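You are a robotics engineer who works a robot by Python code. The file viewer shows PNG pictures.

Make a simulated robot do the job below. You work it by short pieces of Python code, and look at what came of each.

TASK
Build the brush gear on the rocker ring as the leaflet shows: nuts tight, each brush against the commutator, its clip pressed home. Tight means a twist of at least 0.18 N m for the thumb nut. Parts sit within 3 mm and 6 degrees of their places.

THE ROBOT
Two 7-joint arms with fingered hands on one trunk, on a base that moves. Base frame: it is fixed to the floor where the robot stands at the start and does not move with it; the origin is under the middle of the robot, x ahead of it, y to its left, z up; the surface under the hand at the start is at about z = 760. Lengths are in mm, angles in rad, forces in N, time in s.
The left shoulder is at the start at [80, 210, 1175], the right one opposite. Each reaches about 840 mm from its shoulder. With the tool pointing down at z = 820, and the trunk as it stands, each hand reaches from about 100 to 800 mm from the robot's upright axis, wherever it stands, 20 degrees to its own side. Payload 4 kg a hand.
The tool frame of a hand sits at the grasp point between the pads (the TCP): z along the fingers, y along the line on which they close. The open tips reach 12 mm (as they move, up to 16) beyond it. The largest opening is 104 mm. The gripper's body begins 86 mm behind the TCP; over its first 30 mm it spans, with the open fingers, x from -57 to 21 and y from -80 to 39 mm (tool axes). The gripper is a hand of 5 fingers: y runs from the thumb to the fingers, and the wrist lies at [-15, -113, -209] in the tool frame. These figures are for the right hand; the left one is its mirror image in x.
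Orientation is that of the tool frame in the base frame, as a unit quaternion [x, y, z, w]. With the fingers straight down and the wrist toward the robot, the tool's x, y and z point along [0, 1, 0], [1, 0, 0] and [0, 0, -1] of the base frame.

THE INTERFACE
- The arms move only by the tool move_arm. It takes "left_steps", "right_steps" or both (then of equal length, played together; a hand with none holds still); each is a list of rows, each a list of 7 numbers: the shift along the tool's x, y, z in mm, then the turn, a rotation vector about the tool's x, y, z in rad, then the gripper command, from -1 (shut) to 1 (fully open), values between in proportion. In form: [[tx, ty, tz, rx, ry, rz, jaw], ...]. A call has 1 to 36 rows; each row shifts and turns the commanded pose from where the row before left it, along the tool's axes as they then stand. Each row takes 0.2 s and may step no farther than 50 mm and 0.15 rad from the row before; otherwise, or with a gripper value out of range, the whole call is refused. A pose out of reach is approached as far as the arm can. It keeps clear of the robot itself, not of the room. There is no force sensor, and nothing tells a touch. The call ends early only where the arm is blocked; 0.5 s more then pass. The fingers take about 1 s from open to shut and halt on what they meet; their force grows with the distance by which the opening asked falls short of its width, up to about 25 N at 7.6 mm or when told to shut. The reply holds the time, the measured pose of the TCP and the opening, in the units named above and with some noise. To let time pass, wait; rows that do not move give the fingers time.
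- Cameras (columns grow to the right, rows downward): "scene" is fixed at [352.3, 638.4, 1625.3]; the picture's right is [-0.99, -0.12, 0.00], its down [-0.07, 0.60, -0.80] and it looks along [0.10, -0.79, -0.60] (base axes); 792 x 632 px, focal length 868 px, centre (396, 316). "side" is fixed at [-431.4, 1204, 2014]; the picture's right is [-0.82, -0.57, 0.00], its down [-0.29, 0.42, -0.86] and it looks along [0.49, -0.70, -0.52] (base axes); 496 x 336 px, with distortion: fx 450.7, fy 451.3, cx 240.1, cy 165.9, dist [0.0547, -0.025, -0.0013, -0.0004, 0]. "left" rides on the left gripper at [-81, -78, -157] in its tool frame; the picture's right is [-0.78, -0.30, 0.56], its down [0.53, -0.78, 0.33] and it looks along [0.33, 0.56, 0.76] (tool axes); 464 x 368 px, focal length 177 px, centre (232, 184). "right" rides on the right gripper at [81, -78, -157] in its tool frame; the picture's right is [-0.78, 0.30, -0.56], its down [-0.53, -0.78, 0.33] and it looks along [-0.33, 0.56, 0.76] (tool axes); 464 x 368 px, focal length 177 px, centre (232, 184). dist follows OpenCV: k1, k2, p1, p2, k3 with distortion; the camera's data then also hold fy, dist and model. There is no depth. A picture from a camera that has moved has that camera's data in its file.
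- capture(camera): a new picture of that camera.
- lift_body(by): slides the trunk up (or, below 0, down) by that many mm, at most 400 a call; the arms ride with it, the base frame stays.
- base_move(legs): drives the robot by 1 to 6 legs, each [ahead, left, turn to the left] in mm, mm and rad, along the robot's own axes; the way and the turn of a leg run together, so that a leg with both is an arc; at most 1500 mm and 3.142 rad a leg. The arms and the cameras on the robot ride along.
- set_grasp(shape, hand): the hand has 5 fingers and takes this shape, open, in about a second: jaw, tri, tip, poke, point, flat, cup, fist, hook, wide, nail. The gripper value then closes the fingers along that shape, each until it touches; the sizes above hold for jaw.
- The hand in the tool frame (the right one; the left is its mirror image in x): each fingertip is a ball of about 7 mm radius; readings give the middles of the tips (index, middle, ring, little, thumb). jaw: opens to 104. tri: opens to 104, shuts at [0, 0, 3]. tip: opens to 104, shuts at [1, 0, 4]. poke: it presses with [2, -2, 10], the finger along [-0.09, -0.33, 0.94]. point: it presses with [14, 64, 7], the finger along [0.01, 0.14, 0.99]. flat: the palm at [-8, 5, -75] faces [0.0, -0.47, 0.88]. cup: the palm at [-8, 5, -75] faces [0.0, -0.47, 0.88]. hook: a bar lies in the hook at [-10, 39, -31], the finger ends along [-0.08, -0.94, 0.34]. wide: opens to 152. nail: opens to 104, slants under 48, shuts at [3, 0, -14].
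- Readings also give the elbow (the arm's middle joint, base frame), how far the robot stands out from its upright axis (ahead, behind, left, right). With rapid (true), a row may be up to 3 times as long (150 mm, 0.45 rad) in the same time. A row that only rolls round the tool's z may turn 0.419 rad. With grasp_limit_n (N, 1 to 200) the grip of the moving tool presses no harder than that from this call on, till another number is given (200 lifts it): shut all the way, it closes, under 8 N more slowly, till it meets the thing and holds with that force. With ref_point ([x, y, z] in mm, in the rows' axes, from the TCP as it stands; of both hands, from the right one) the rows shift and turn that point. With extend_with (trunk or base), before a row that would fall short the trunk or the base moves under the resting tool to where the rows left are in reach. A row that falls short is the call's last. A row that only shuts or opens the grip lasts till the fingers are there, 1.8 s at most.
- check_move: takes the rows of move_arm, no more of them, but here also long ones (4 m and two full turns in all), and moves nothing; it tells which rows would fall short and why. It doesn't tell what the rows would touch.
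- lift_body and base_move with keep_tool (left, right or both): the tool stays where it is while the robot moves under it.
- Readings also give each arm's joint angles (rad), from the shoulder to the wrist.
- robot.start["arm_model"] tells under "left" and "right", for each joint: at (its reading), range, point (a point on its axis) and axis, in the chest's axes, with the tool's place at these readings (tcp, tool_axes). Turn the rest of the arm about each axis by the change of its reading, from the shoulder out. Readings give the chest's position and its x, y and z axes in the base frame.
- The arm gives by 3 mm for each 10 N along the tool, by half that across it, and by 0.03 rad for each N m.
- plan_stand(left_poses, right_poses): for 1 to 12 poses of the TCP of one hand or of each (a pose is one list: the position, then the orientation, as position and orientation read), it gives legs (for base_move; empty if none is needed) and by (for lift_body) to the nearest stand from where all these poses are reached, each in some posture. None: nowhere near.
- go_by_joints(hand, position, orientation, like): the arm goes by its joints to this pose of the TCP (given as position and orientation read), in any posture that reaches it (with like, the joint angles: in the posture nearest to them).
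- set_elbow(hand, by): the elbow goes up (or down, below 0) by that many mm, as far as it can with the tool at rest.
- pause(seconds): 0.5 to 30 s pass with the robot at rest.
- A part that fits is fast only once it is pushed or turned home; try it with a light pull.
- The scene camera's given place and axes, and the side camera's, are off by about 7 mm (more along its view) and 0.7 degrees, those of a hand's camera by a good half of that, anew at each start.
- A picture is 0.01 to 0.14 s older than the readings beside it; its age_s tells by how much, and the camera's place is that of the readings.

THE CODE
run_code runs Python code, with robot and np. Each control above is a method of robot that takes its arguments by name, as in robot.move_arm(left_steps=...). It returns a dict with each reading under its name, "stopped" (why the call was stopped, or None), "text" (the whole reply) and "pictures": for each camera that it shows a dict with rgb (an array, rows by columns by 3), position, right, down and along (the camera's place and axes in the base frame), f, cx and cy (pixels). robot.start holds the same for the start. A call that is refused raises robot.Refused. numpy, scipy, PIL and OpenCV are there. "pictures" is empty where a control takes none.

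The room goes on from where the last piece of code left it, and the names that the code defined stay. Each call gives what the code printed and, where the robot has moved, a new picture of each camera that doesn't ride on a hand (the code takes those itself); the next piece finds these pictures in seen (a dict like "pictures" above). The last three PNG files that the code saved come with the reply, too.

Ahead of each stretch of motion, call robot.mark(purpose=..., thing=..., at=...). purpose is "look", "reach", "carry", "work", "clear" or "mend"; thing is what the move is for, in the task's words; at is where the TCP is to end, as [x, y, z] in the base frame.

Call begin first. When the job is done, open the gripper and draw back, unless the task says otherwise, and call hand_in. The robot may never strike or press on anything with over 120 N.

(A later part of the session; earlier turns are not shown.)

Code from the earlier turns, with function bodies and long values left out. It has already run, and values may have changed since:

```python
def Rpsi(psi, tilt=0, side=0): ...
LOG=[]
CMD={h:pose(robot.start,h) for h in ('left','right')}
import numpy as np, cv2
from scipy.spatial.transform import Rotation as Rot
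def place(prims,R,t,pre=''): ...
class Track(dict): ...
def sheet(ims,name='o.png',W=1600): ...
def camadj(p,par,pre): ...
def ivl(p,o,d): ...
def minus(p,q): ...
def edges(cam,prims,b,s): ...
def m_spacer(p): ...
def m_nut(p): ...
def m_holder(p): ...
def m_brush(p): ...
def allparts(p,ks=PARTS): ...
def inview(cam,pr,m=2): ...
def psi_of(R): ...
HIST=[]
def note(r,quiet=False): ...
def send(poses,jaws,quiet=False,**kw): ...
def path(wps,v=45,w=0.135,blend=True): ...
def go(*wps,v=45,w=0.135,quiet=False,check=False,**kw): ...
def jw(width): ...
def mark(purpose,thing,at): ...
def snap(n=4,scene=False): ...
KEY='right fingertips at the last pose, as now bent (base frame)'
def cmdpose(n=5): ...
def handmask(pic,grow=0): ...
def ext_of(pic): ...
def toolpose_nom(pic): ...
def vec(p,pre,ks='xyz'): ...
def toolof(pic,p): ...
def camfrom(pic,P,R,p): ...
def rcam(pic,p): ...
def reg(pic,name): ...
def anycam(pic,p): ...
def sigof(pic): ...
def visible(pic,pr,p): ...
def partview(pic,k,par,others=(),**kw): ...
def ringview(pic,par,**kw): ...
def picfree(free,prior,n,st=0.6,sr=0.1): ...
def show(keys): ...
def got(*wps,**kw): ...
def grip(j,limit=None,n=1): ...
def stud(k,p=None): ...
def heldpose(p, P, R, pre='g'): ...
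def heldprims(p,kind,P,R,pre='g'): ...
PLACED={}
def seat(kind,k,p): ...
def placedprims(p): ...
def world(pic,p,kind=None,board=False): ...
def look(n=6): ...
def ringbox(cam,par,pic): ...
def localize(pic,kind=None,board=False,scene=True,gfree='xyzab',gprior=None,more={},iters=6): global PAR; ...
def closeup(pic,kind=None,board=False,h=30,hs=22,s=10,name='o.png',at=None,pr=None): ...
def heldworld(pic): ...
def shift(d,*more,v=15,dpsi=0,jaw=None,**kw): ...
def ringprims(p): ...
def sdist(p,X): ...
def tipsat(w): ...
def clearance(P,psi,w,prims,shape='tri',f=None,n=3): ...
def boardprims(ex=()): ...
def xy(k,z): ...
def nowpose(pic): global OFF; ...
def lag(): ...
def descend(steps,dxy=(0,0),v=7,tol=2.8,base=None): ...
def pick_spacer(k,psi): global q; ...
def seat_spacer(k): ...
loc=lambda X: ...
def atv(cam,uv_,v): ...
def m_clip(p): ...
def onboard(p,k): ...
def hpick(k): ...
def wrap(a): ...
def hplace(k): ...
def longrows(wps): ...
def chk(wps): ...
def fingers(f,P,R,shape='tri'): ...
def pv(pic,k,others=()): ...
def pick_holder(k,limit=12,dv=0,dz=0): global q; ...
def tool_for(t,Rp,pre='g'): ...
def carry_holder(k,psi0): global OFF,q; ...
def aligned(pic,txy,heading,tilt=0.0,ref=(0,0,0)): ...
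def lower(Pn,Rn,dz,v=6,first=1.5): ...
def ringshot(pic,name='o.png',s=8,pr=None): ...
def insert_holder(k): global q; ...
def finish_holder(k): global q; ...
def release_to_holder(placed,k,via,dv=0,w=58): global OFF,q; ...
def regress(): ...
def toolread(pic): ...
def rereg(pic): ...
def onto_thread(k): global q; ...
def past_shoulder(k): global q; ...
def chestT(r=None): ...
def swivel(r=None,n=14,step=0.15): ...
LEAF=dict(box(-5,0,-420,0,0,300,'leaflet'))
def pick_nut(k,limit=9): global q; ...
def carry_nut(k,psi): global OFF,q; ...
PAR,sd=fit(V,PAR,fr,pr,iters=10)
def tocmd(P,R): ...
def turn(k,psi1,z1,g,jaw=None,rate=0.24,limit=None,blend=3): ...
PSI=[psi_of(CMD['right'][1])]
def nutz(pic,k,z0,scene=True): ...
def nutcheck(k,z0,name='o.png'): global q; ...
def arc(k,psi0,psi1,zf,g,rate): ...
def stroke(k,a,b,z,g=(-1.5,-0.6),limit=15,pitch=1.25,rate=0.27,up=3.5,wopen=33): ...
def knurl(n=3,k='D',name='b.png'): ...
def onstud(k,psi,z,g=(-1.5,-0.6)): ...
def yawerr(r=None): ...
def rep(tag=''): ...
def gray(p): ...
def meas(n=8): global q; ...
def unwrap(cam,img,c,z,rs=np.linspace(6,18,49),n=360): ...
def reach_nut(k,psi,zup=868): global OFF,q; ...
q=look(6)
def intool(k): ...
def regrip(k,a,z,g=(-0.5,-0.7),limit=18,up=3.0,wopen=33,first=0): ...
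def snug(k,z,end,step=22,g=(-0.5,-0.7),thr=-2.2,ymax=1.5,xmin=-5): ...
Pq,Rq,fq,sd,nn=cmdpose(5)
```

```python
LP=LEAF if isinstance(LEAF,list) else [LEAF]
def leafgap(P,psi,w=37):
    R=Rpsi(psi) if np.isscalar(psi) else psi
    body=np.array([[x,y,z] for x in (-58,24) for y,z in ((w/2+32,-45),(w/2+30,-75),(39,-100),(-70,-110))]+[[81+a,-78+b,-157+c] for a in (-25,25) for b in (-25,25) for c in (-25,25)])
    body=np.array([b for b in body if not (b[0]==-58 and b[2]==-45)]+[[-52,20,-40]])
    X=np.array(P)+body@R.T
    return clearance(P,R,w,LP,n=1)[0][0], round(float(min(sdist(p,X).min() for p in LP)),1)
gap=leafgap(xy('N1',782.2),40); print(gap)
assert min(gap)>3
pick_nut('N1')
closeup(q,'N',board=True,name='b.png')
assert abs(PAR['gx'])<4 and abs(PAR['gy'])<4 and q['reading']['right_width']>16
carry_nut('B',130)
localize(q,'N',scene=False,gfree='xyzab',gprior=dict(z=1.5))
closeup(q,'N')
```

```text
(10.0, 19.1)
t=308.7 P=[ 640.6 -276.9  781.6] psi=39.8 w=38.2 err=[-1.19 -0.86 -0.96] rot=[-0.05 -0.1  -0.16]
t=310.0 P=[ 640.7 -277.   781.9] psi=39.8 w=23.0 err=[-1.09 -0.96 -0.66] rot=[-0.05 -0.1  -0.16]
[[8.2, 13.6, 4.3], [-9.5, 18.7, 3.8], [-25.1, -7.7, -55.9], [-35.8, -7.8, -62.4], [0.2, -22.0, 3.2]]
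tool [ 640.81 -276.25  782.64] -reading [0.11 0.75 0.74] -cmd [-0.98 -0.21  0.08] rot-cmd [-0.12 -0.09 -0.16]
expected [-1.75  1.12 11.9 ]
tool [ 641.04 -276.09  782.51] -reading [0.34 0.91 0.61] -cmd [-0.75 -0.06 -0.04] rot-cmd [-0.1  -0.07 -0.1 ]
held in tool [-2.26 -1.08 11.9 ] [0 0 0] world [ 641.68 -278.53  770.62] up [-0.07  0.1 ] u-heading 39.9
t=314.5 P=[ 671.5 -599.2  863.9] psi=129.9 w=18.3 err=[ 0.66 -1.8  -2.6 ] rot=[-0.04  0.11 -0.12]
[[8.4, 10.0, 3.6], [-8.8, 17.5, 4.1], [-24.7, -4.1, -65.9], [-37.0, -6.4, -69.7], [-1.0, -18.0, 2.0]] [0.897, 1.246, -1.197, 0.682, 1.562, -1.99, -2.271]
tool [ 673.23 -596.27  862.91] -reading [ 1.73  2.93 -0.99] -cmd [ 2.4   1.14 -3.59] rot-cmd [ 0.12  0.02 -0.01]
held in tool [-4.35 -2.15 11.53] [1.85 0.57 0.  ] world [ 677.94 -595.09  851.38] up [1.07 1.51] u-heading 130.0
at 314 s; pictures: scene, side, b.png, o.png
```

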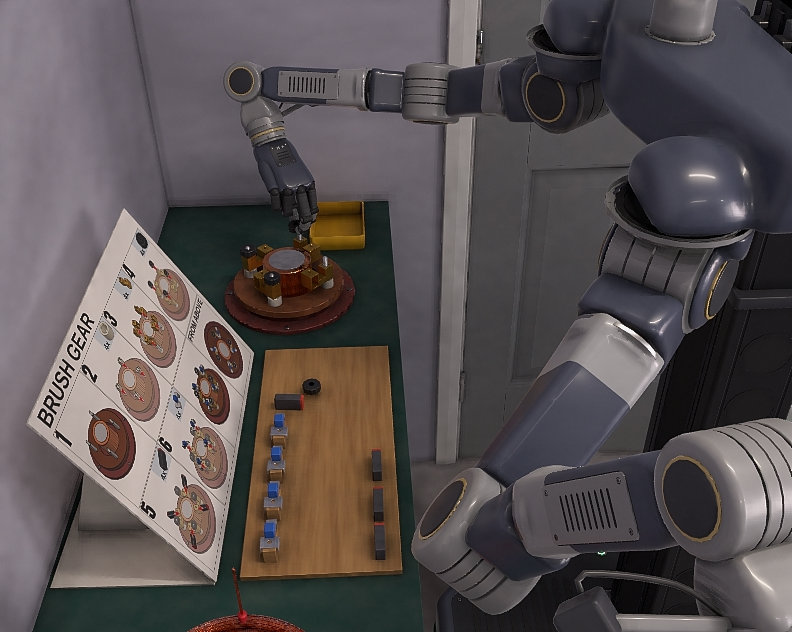

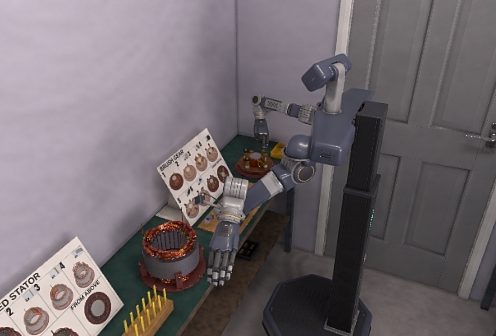

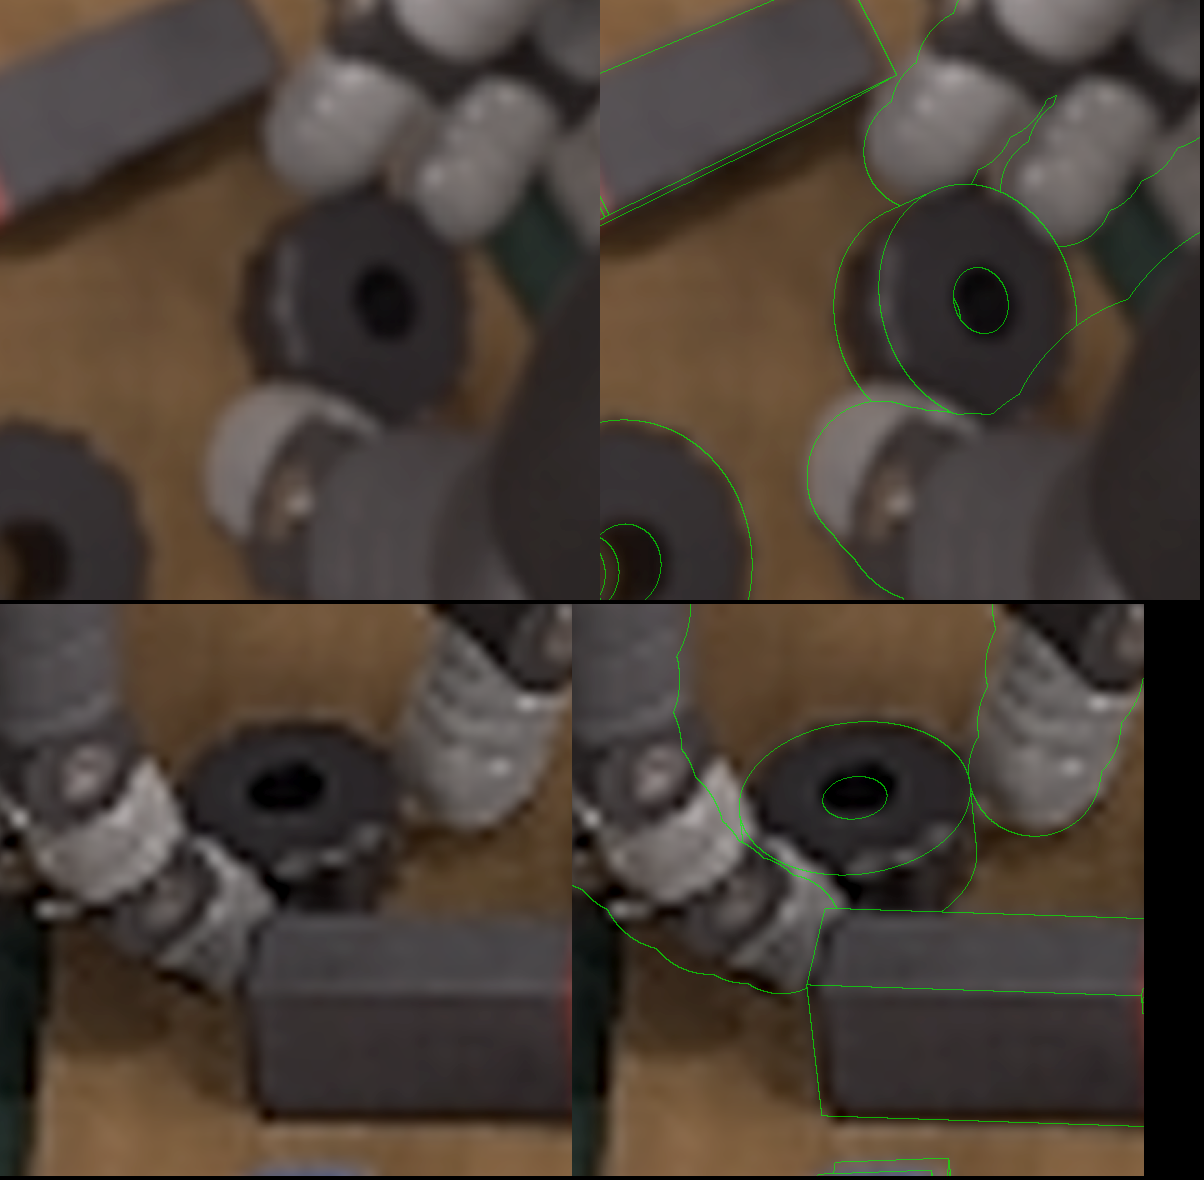

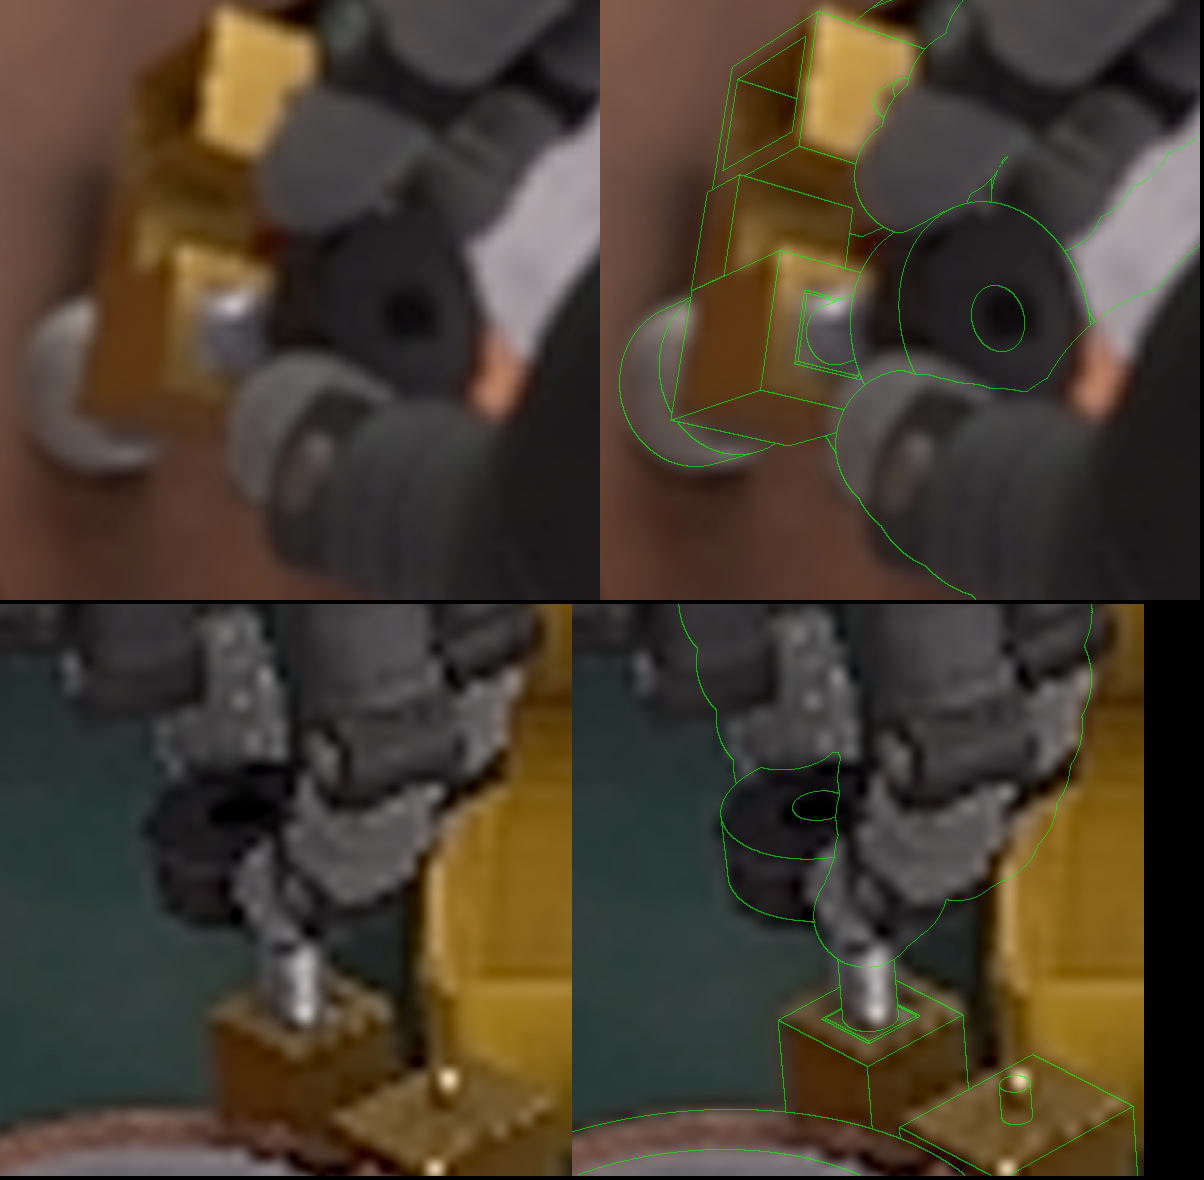

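```python
localize(q,'N',scene=True,gfree='xyzab')
Pc,Rc,z=aligned(q,stud('B'),None); d=Pc-CMD['right'][0]; print(d,z)
l0=lag()[2]
shift([d[0],d[1],0.3],[0,0,-1],[0,0,-4.5],v=4.5)
q=look(6); localize(q,'N',scene=True,gfree='xyzab',gprior=dict(z=1.5)); print(lag()[2]-l0, q['reading']['right_fingertips'])
closeup(q,'N')
```

```text
tool [ 673.4  -596.24  862.65] -reading [ 1.9   2.96 -1.25] -cmd [ 2.56  1.16 -3.85] rot-cmd [0.08 0.   0.01]
held in tool [-4.76 -2.51 11.7 ] [4.71 3.1  0.  ] world [ 678.66 -595.09  850.95] up [1.61 5.32] u-heading 130.1
[-4.9   0.01  0.  ] 850.945635863028
t=315.5 P=[ 666.  -599.7  859.5] psi=129.9 w=18.4 err=[ 0.07 -2.31 -1.8 ] rot=[-0.04  0.11 -0.12]
tool [ 667.3  -596.68  859.5 ] -reading [1.3  3.02 0.  ] -cmd [ 1.37  0.71 -1.8 ] rot-cmd [ 0.08 -0.13 -0.17]
held in tool [-5.15 -2.03 11.11] [5.46 3.16 0.  ] world [ 672.58 -594.93  848.4 ] up [2.04 5.84] u-heading 130.0
0.8000000000000682 [[8.4, 10.0, 3.6], [-8.8, 17.5, 4.1], [-24.7, -4.1, -65.9], [-37.0, -6.4, -69.7], [-0.1, -18.0, 1.7]]
at 315 s; pictures: scene, side, o.png
```

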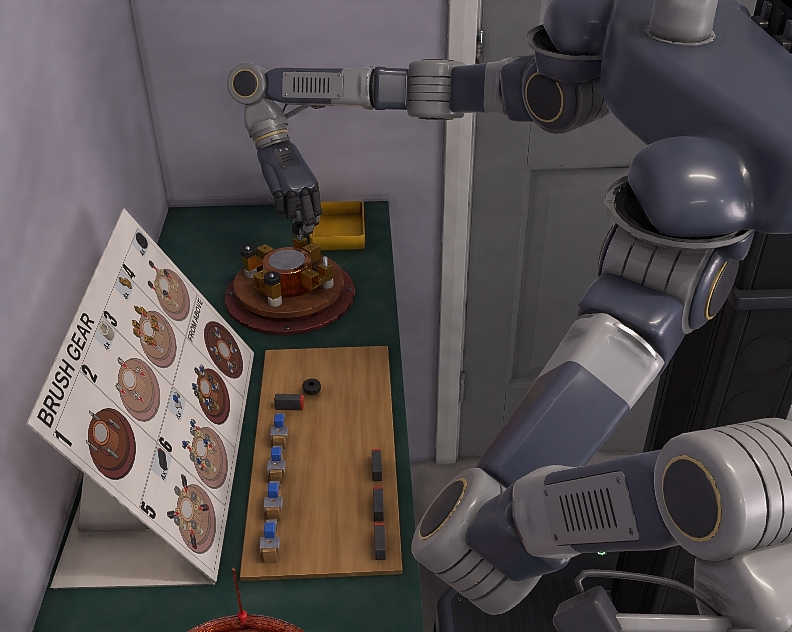

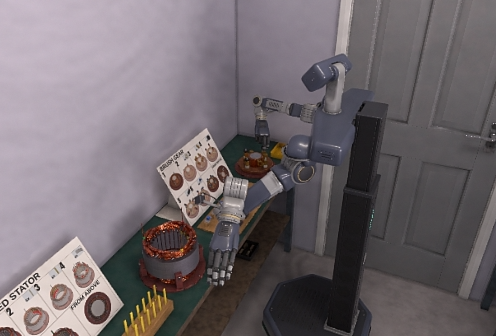

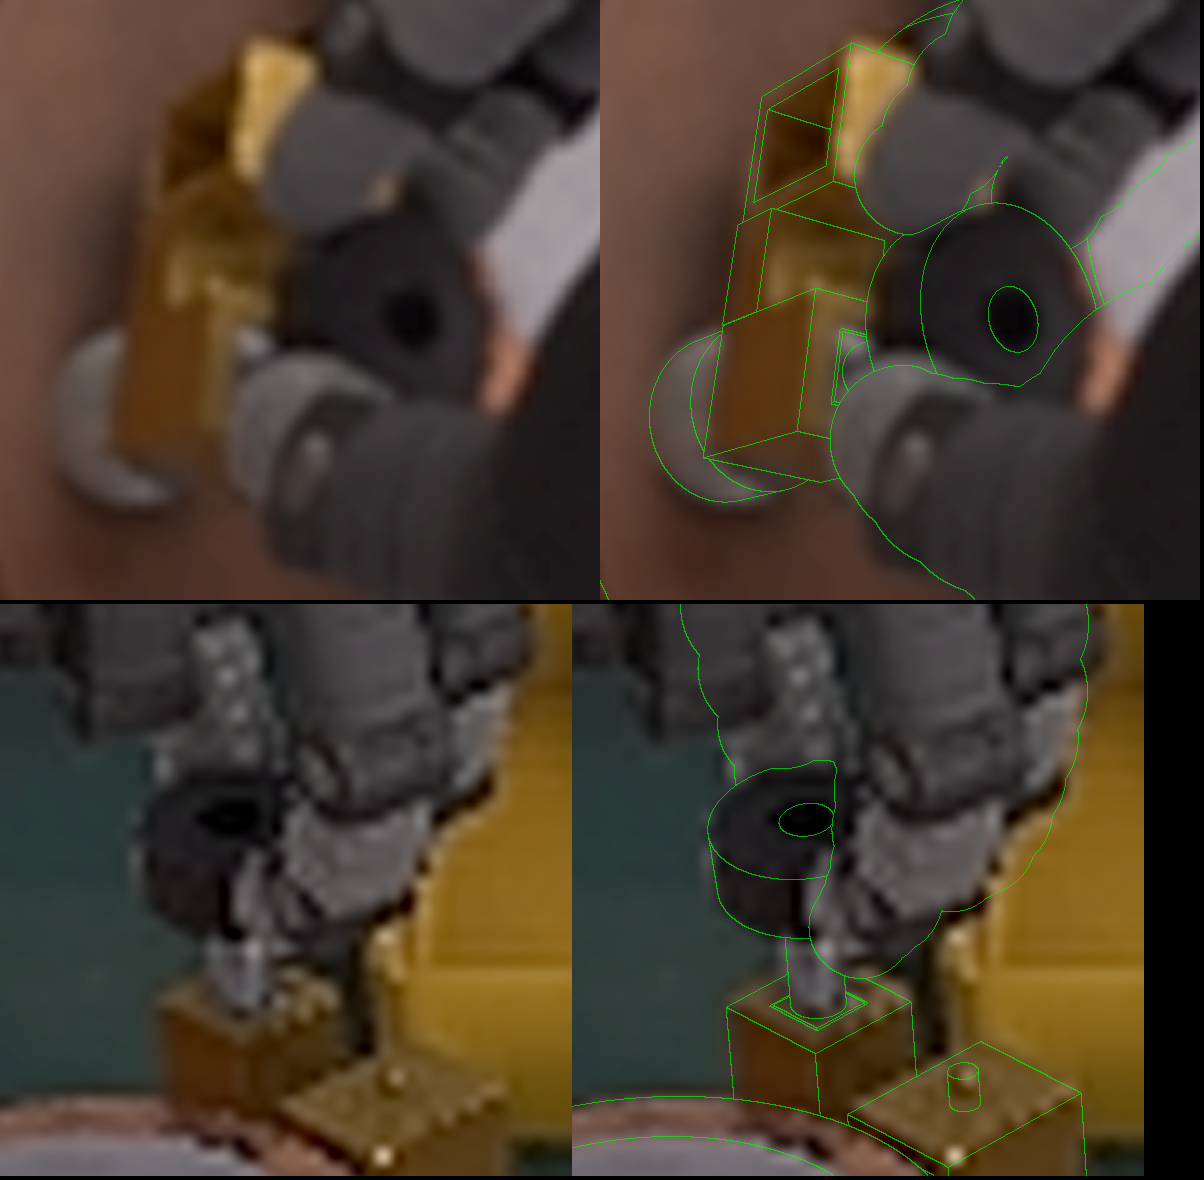

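```python
shift([0.9,0.0,-1],[0,0,-4],v=4.5)
q=look(6); localize(q,'N',scene=True,gfree='xyzab',gprior=dict(z=1.5)); print(lag()[2]-l0, q['reading']['right_fingertips'])
closeup(q,'N')
```

```text
t=316.3 P=[ 667.7 -599.1  856. ] psi=129.8 w=18.9 err=[ 0.87 -1.71 -0.3 ] rot=[-0.04  0.11 -0.23]
tool [ 668.47 -596.34  854.55] -reading [ 0.77  2.76 -1.45] -cmd [ 1.64  1.06 -1.75] rot-cmd [ 0.03 -0.1  -0.18]
held in tool [-4.55 -2.58 11.62] [5.57 3.   0.  ] world [ 673.64 -595.4   842.94] up [2.25 5.83] u-heading 130.0
2.300000000000068 [[8.4, 10.0, 3.6], [-8.6, 16.9, 2.6], [-24.7, -4.1, -65.9], [-37.0, -6.4, -69.7], [1.8, -17.1, 1.4]]
at 316 s; pictures: scene, side, o.png
```

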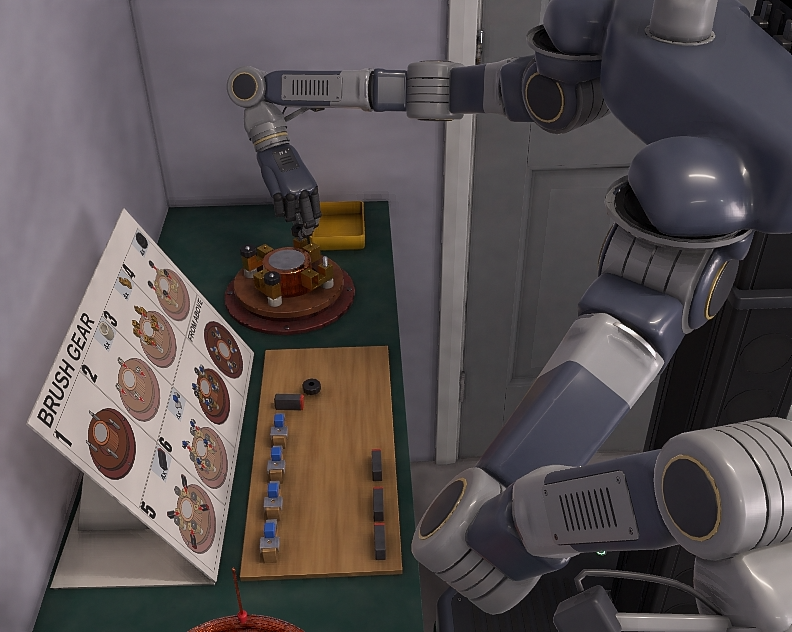

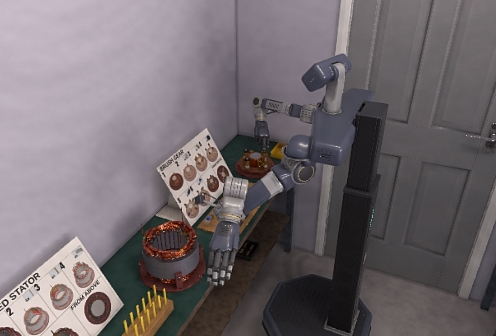

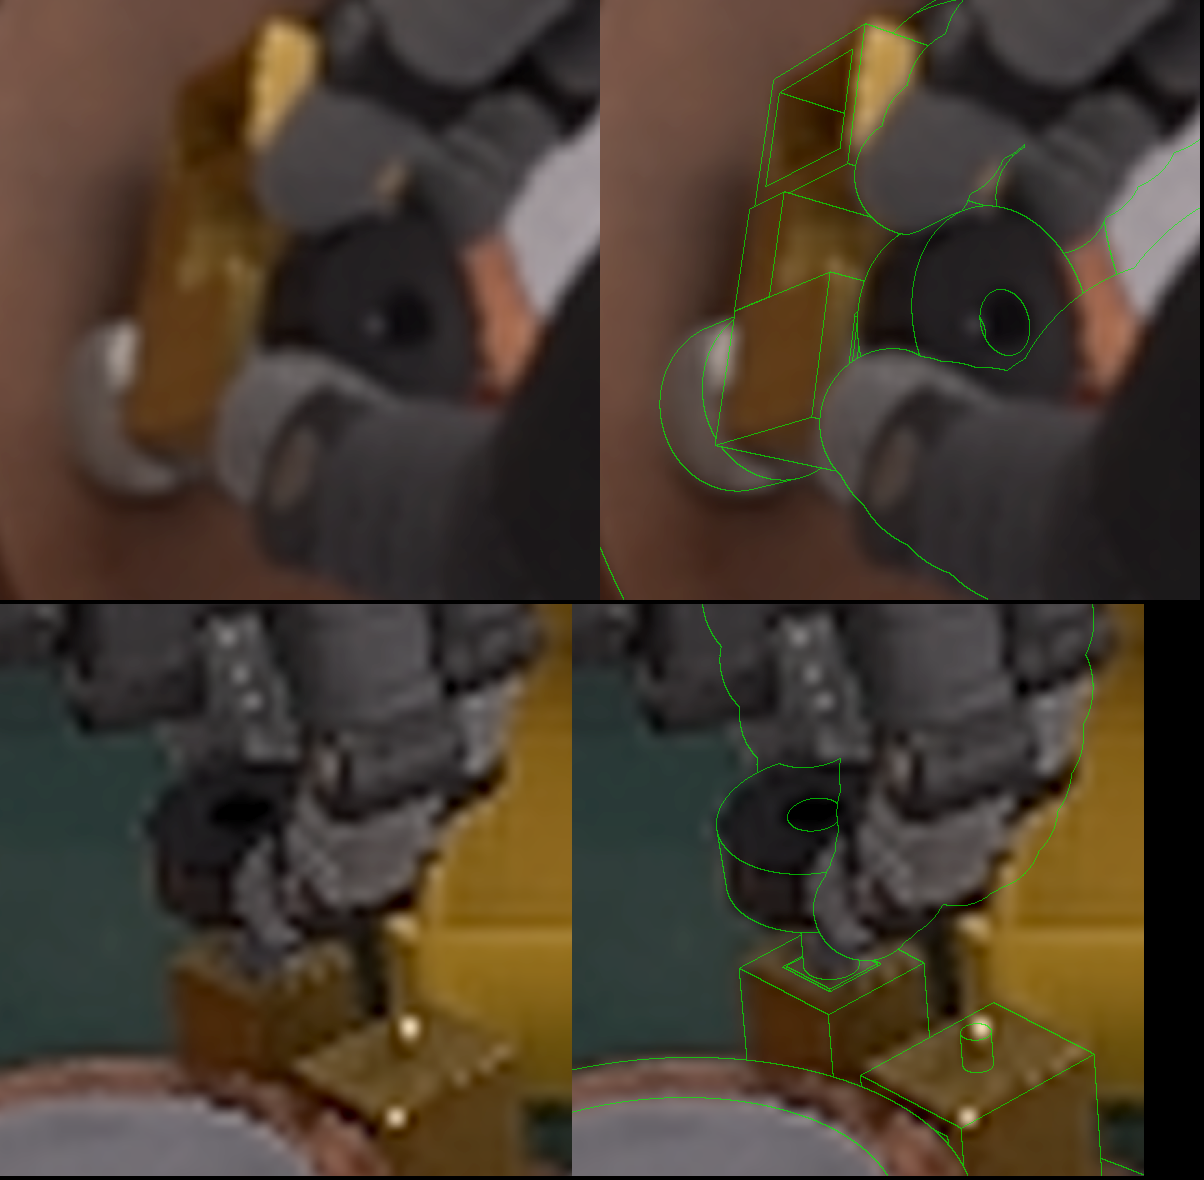

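```python
mark('work','thumb nut',stud('B')+[0,0,850])
grip(jw(33))
go((onstud('B',130,851.5),130,None,6)); PSI[0]=130
z=nutcheck('B',838.5); print(intool('B'))
```

```text
t=317.8 P=[ 666.8 -597.2  855. ] psi=129.9 w=32.9 err=[-0.03  0.19 -1.3 ] rot=[-0.04  0.11 -0.12]
t=318.5 P=[ 671.1 -596.4  851.6] psi=129.9 w=32.9 err=[-0.13  1.26  0.1 ] rot=[-0.04  0.11 -0.12]
tool [ 672.78 -594.34  850.17] -reading [ 1.68  2.06 -1.43] -cmd [ 1.55  3.32 -1.33] rot-cmd [ 0.07 -0.02 -0.  ]
nut z [838.49, 839.54]
[-0.3 -1.2]
at 319 s; pictures: scene, side, o.png
```

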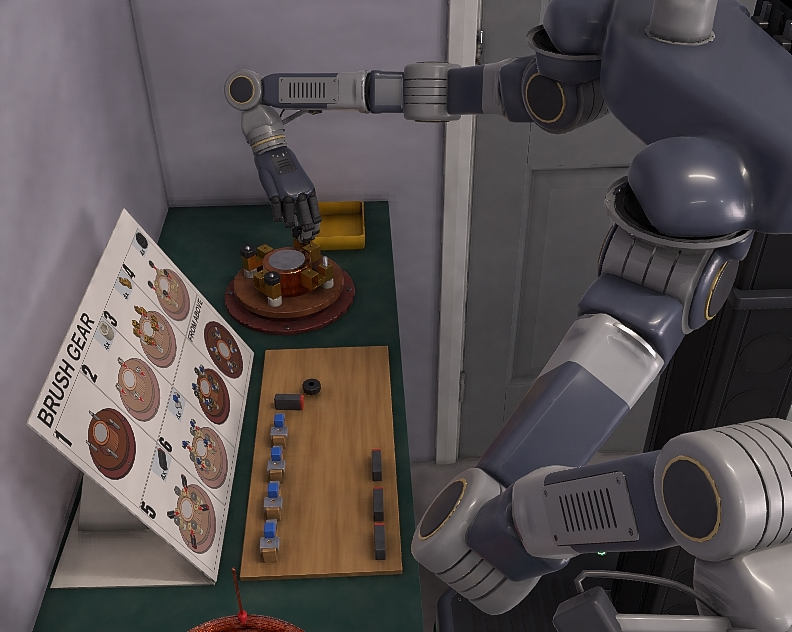

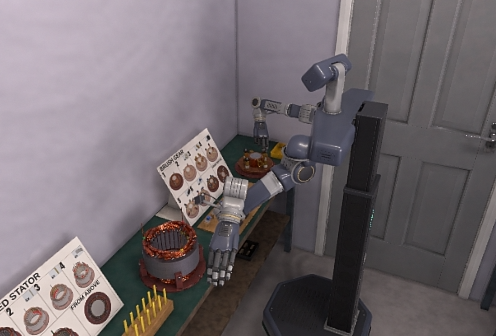

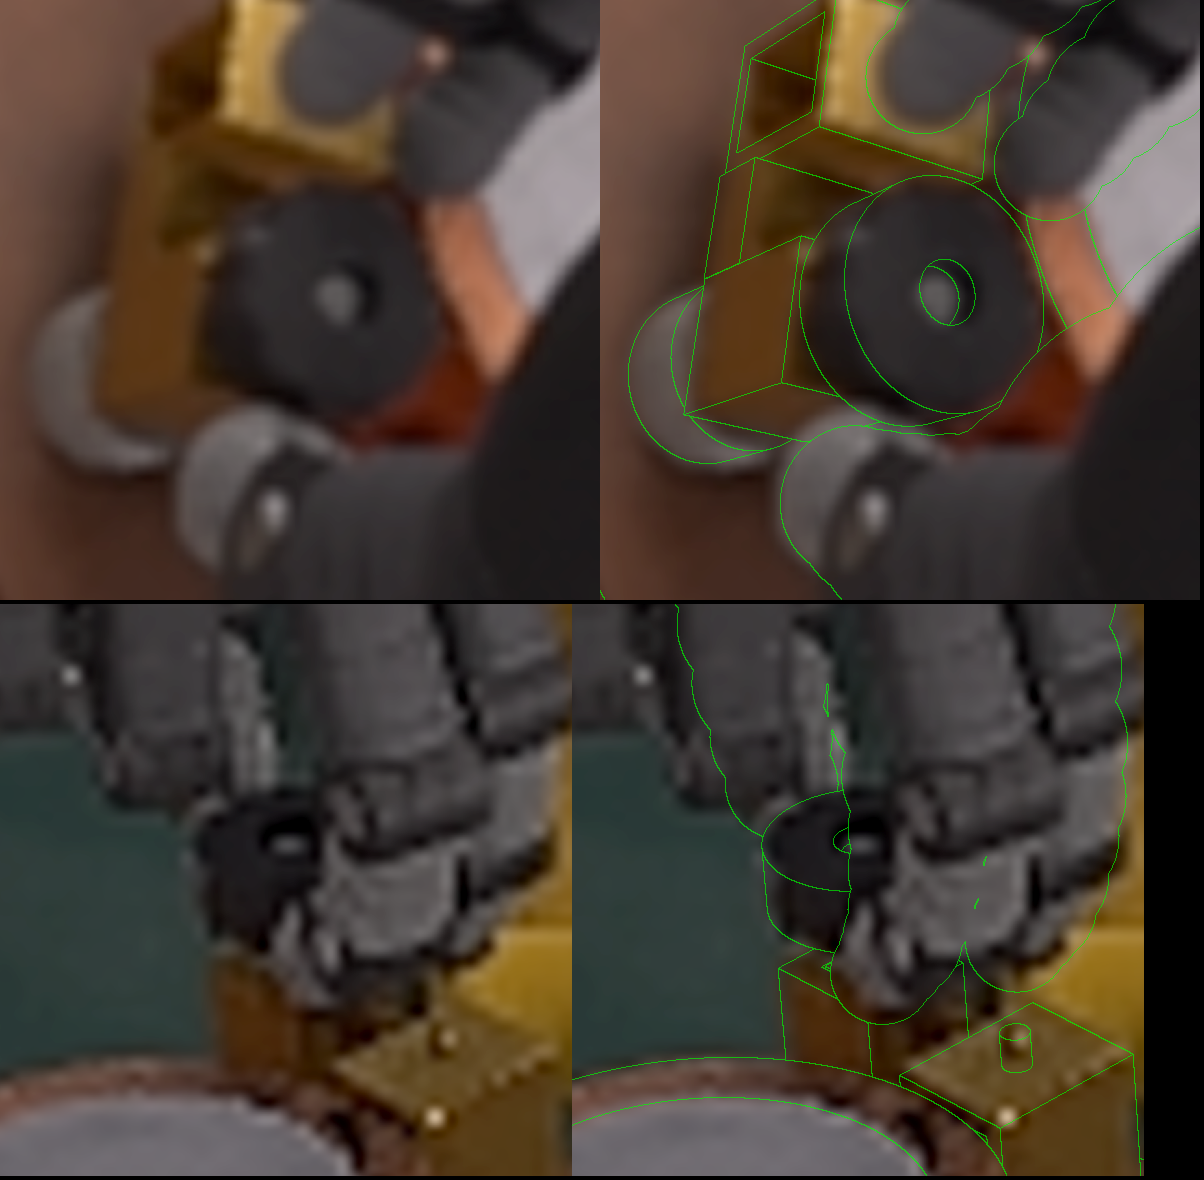

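```python
def firststroke(k,b,z,g=(-1.0,-0.6),limit=13):
    a=PSI[0]; fw=arc(k,a,b,lambda t,last:z-1.2-1.25*(a-b)/360*t,g,0.27)
    r=send([CMD['right']]+fw,[-1]*(1+len(fw)),grasp_limit_n=limit); PSI[0]=b; print(r['right_fingertips'],r['right_joint angles']); return r
print(chk([(onstud('B',p,851),p) for p in (60,0,-60,-100,-125)]))
firststroke('B',-125,851.5)
ZN=[nutcheck('B',838)]; print(intool('B'))
```

```text
every row is in reach
t=324.0 P=[ 672.6 -599.5  850. ] psi=-125.0 w=19.1 err=[-2.13 -1.01  0.59] rot=[-0.43 -0.22 -0.02]
[[8.5, 12.8, 3.1], [-9.0, 15.3, 2.5], [-26.6, -4.1, -64.8], [-37.2, -5.3, -72.0], [0.3, -19.6, 2.2]] [-0.01, 0.796, 0.464, 1.14, -1.023, -2.005, 1.67]
tool [ 673.83 -596.98  848.7 ] -reading [ 1.23  2.52 -1.3 ] -cmd [-0.91  1.51 -0.72] rot-cmd [-0.31 -0.08  0.09]
nut z [836.84, 838.24]
[-1.2 -1.5]
at 324 s; pictures: scene, side, o.png
```

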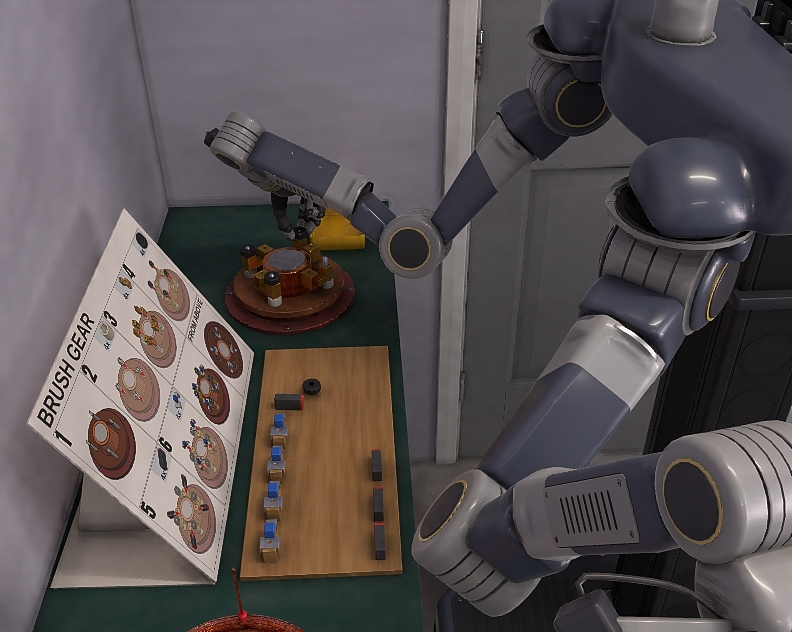

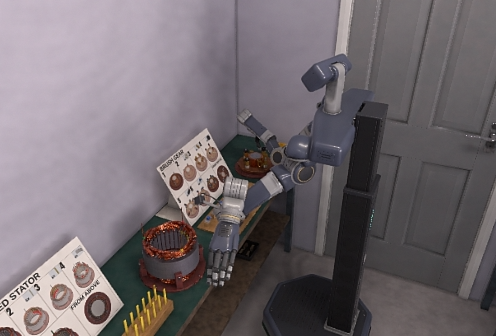

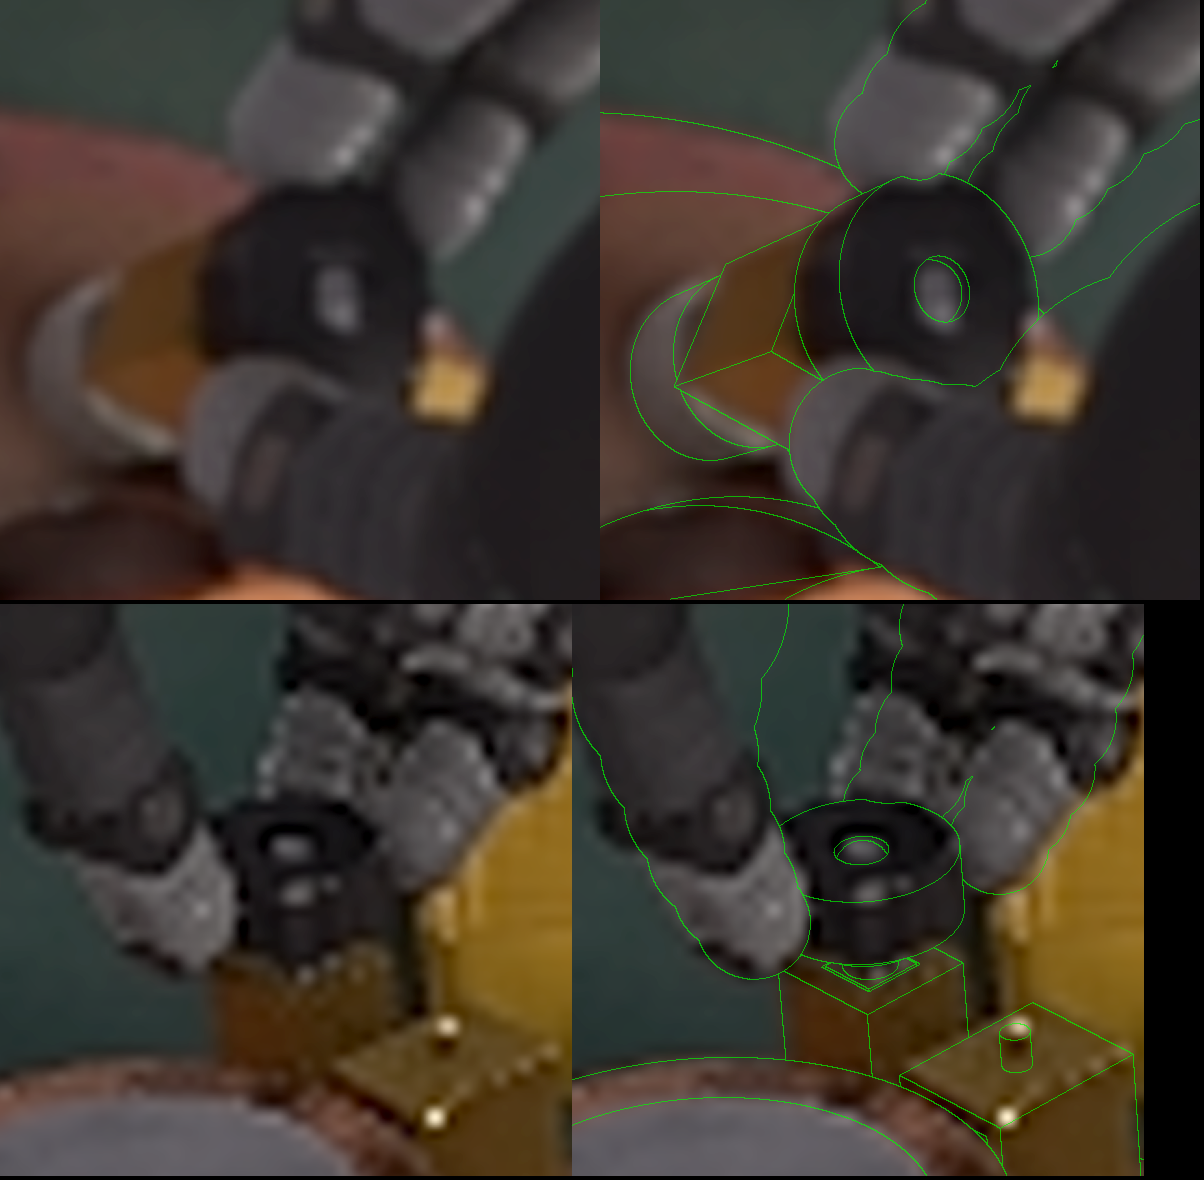

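```python
print(chk([(onstud('B',p,851),p) for p in (-100,-60,0,60,100,130)]))
for i in range(3):
    zz=np.mean(ZN[-1])
    r=stroke('B',130,-125,zz+12.8,g=(-0.8,-0.7),limit=14); ZN.append(nutcheck('B',zz-0.9)); print(intool('B'))
    if r['right_width']<15.5 or abs(r['right_fingertips'][4][0])>3: break
```

```text
every row is in reach
t=333.4 P=[ 675.3 -598.8  848.4] psi=-124.8 w=18.5 err=[ 0.79 -0.34 -0.55] rot=[-0.32 -0.26  0.2 ]
[[8.3, 13.9, 4.3], [-9.0, 14.2, 4.7], [-24.3, -4.2, -66.3], [-37.2, -5.3, -72.0], [-0.7, -19.0, 3.3]] [0.005, 0.794, 0.436, 1.14, -0.998, -2.014, 1.674]
tool [ 674.68 -596.57  847.56] -reading [-0.62  2.23 -0.84] -cmd [ 0.17  1.89 -1.39] rot-cmd [-0.07  0.03  0.24]
nut z [836.44, 837.19]
[-1.6 -0.7]
t=342.8 P=[ 674.5 -598.1  846.3] psi=-124.9 w=19.5 err=[-0.01  0.36 -1.93] rot=[-0.36 -0.01  0.09]
[[8.2, 13.3, 2.6], [-9.5, 15.0, 3.7], [-25.8, -5.6, -64.9], [-36.3, -6.4, -70.3], [-0.6, -19.9, 2.8]] [0.012, 0.789, 0.428, 1.131, -0.99, -2.014, 1.682]
tool [ 674.36 -596.9   846.44] -reading [-0.14  1.2   0.14] -cmd [-0.15  1.57 -1.79] rot-cmd [-0.24  0.28  0.11]
nut z [835.61, 836.57]
[-1.5 -1.2]
t=352.0 P=[ 673.6 -598.2  845.6] psi=-124.8 w=18.2 err=[-0.91  0.26 -1.9 ] rot=[-0.32 -0.62  0.2 ]
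[[8.6, 13.0, 4.5], [-9.3, 16.3, 3.3], [-25.3, -4.2, -65.8], [-36.6, -5.0, -69.6], [-0.8, -19.7, 2.4]] [0.007, 0.787, 0.435, 1.136, -0.99, -2.007, 1.684]
tool [ 674.72 -596.71  844.96] -reading [ 1.12  1.49 -0.64] -cmd [ 0.21  1.75 -2.55] rot-cmd [-0.12 -0.23  0.11]
nut z [834.16, 835.54]
[-1.7 -0.8]
at 352 s; pictures: scene, side, o.png
```

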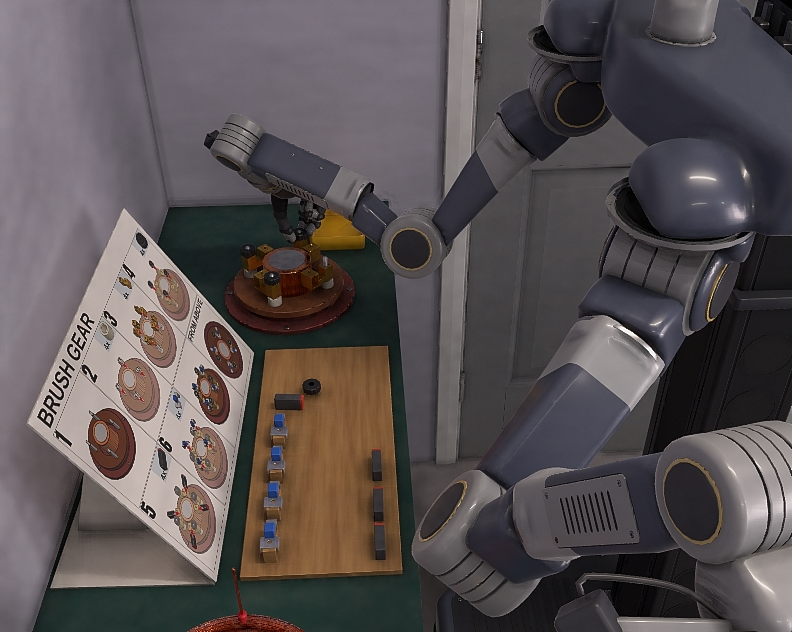

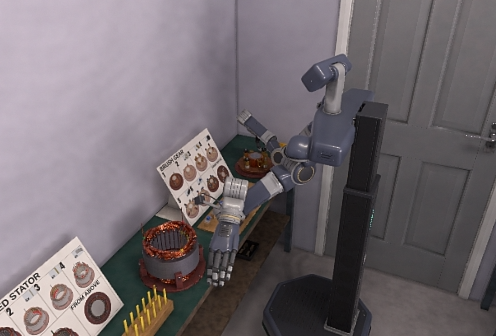

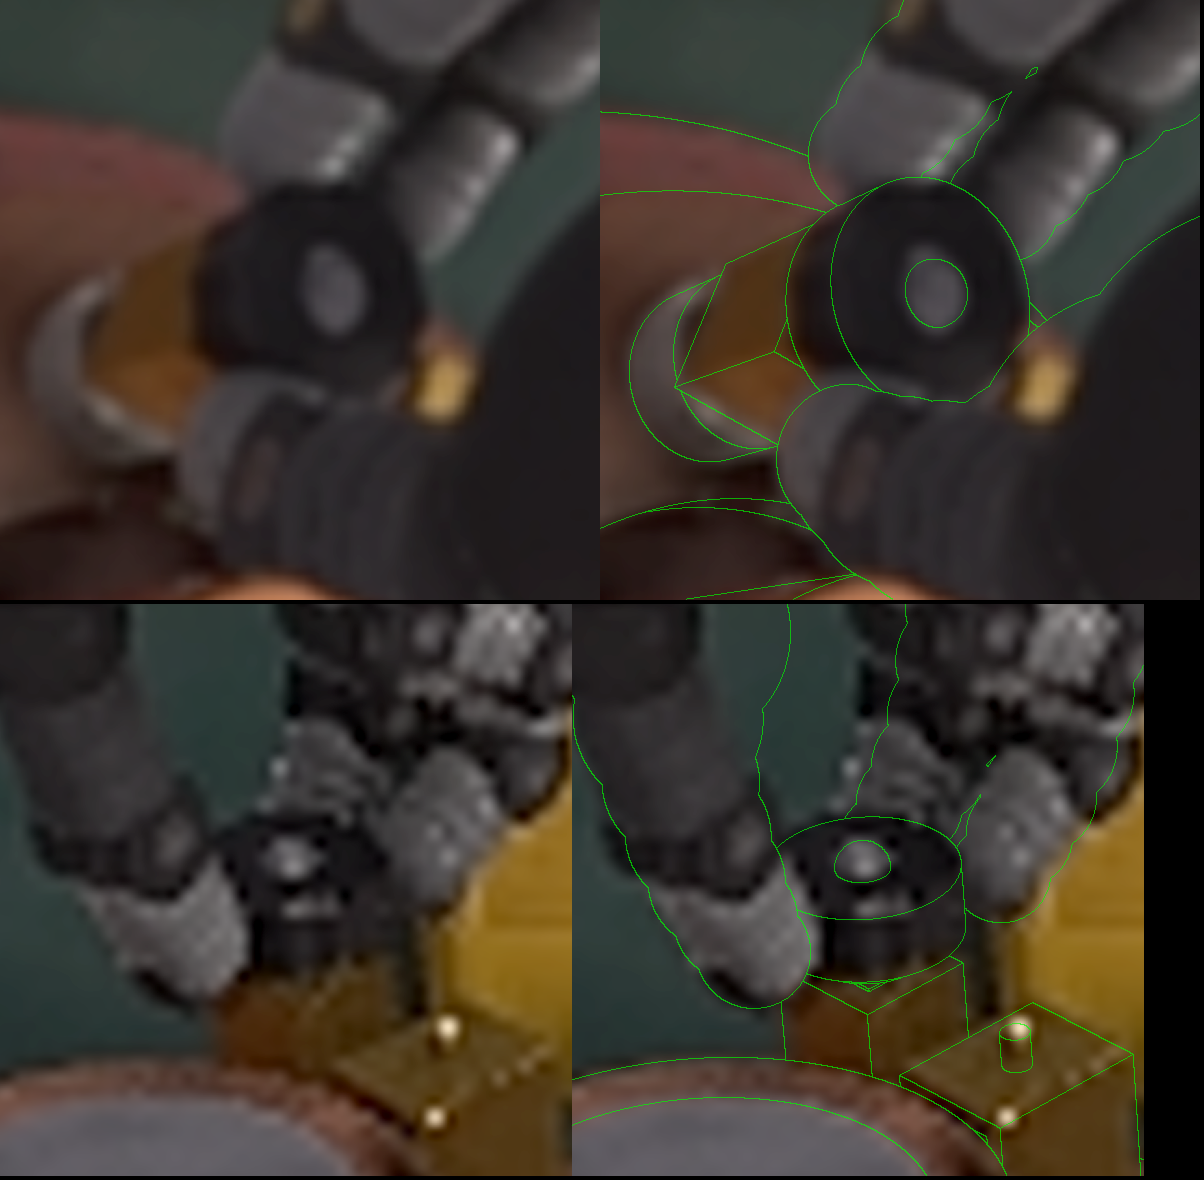

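```python
r=stroke('B',130,-125,848.6,g=(-0.8,-0.7),limit=14); ZN.append(nutcheck('B',834)); print(intool('B'))
y0=yawerr()[2]; print(y0)
def snug2(k,z,end,base,step=22,g0=-0.5,rise=0.6):
    ys=[]
    while PSI[0]-step>=end:
        ex=np.clip(ys[-1]-base,0,0.7) if ys else 0
        st=step if ex<0.3 else 14
        p=PSI[0]-st; go((onstud(k,p,z,(g0+3.0*ex,-0.7)),p,None),quiet=True); PSI[0]=p; P,R=meas(4)
        r=LOG[-1]; f=r['right_fingertips']; it=intool(k); yv=np.degrees(Rot.from_matrix(R@CMD['right'][1].T).as_rotvec())[2]
        ys.append(0.7*yv+0.3*yawerr()[2]); print('   w',r['right_width'],'nut in tool',it,'yaw %.2f'%ys[-1])
        if f[4][0]<-2.8 or f[4][0]>3.2 or r['right_width']<13.5 or it[0]<-4.8: return 'fingers'
        if len(ys)>1 and ys[-1]-base>rise and ys[-2]-base>rise-0.25: return 'yaw'
    return None
```

```text
t=361.5 P=[ 676.2 -598.8  844.4] psi=-124.8 w=18.0 err=[ 1.69 -0.34 -2.81] rot=[-0.07 -0.22  0.2 ]
[[7.6, 13.6, 4.5], [-9.7, 16.5, 3.4], [-25.3, -4.2, -65.8], [-37.0, -5.8, -70.9], [-0.9, -17.4, 2.3]] [0.021, 0.789, 0.415, 1.124, -0.97, -2.014, 1.691]
tool [ 675.58 -596.35  843.46] -reading [-0.62  2.45 -0.94] -cmd [ 1.07  2.11 -3.75] rot-cmd [0.16 0.09 0.19]
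nut z [833.07, 834.66]
[-2.2  0. ]
0.1962239036818428
at 362 s; pictures: scene, side, o.png
```

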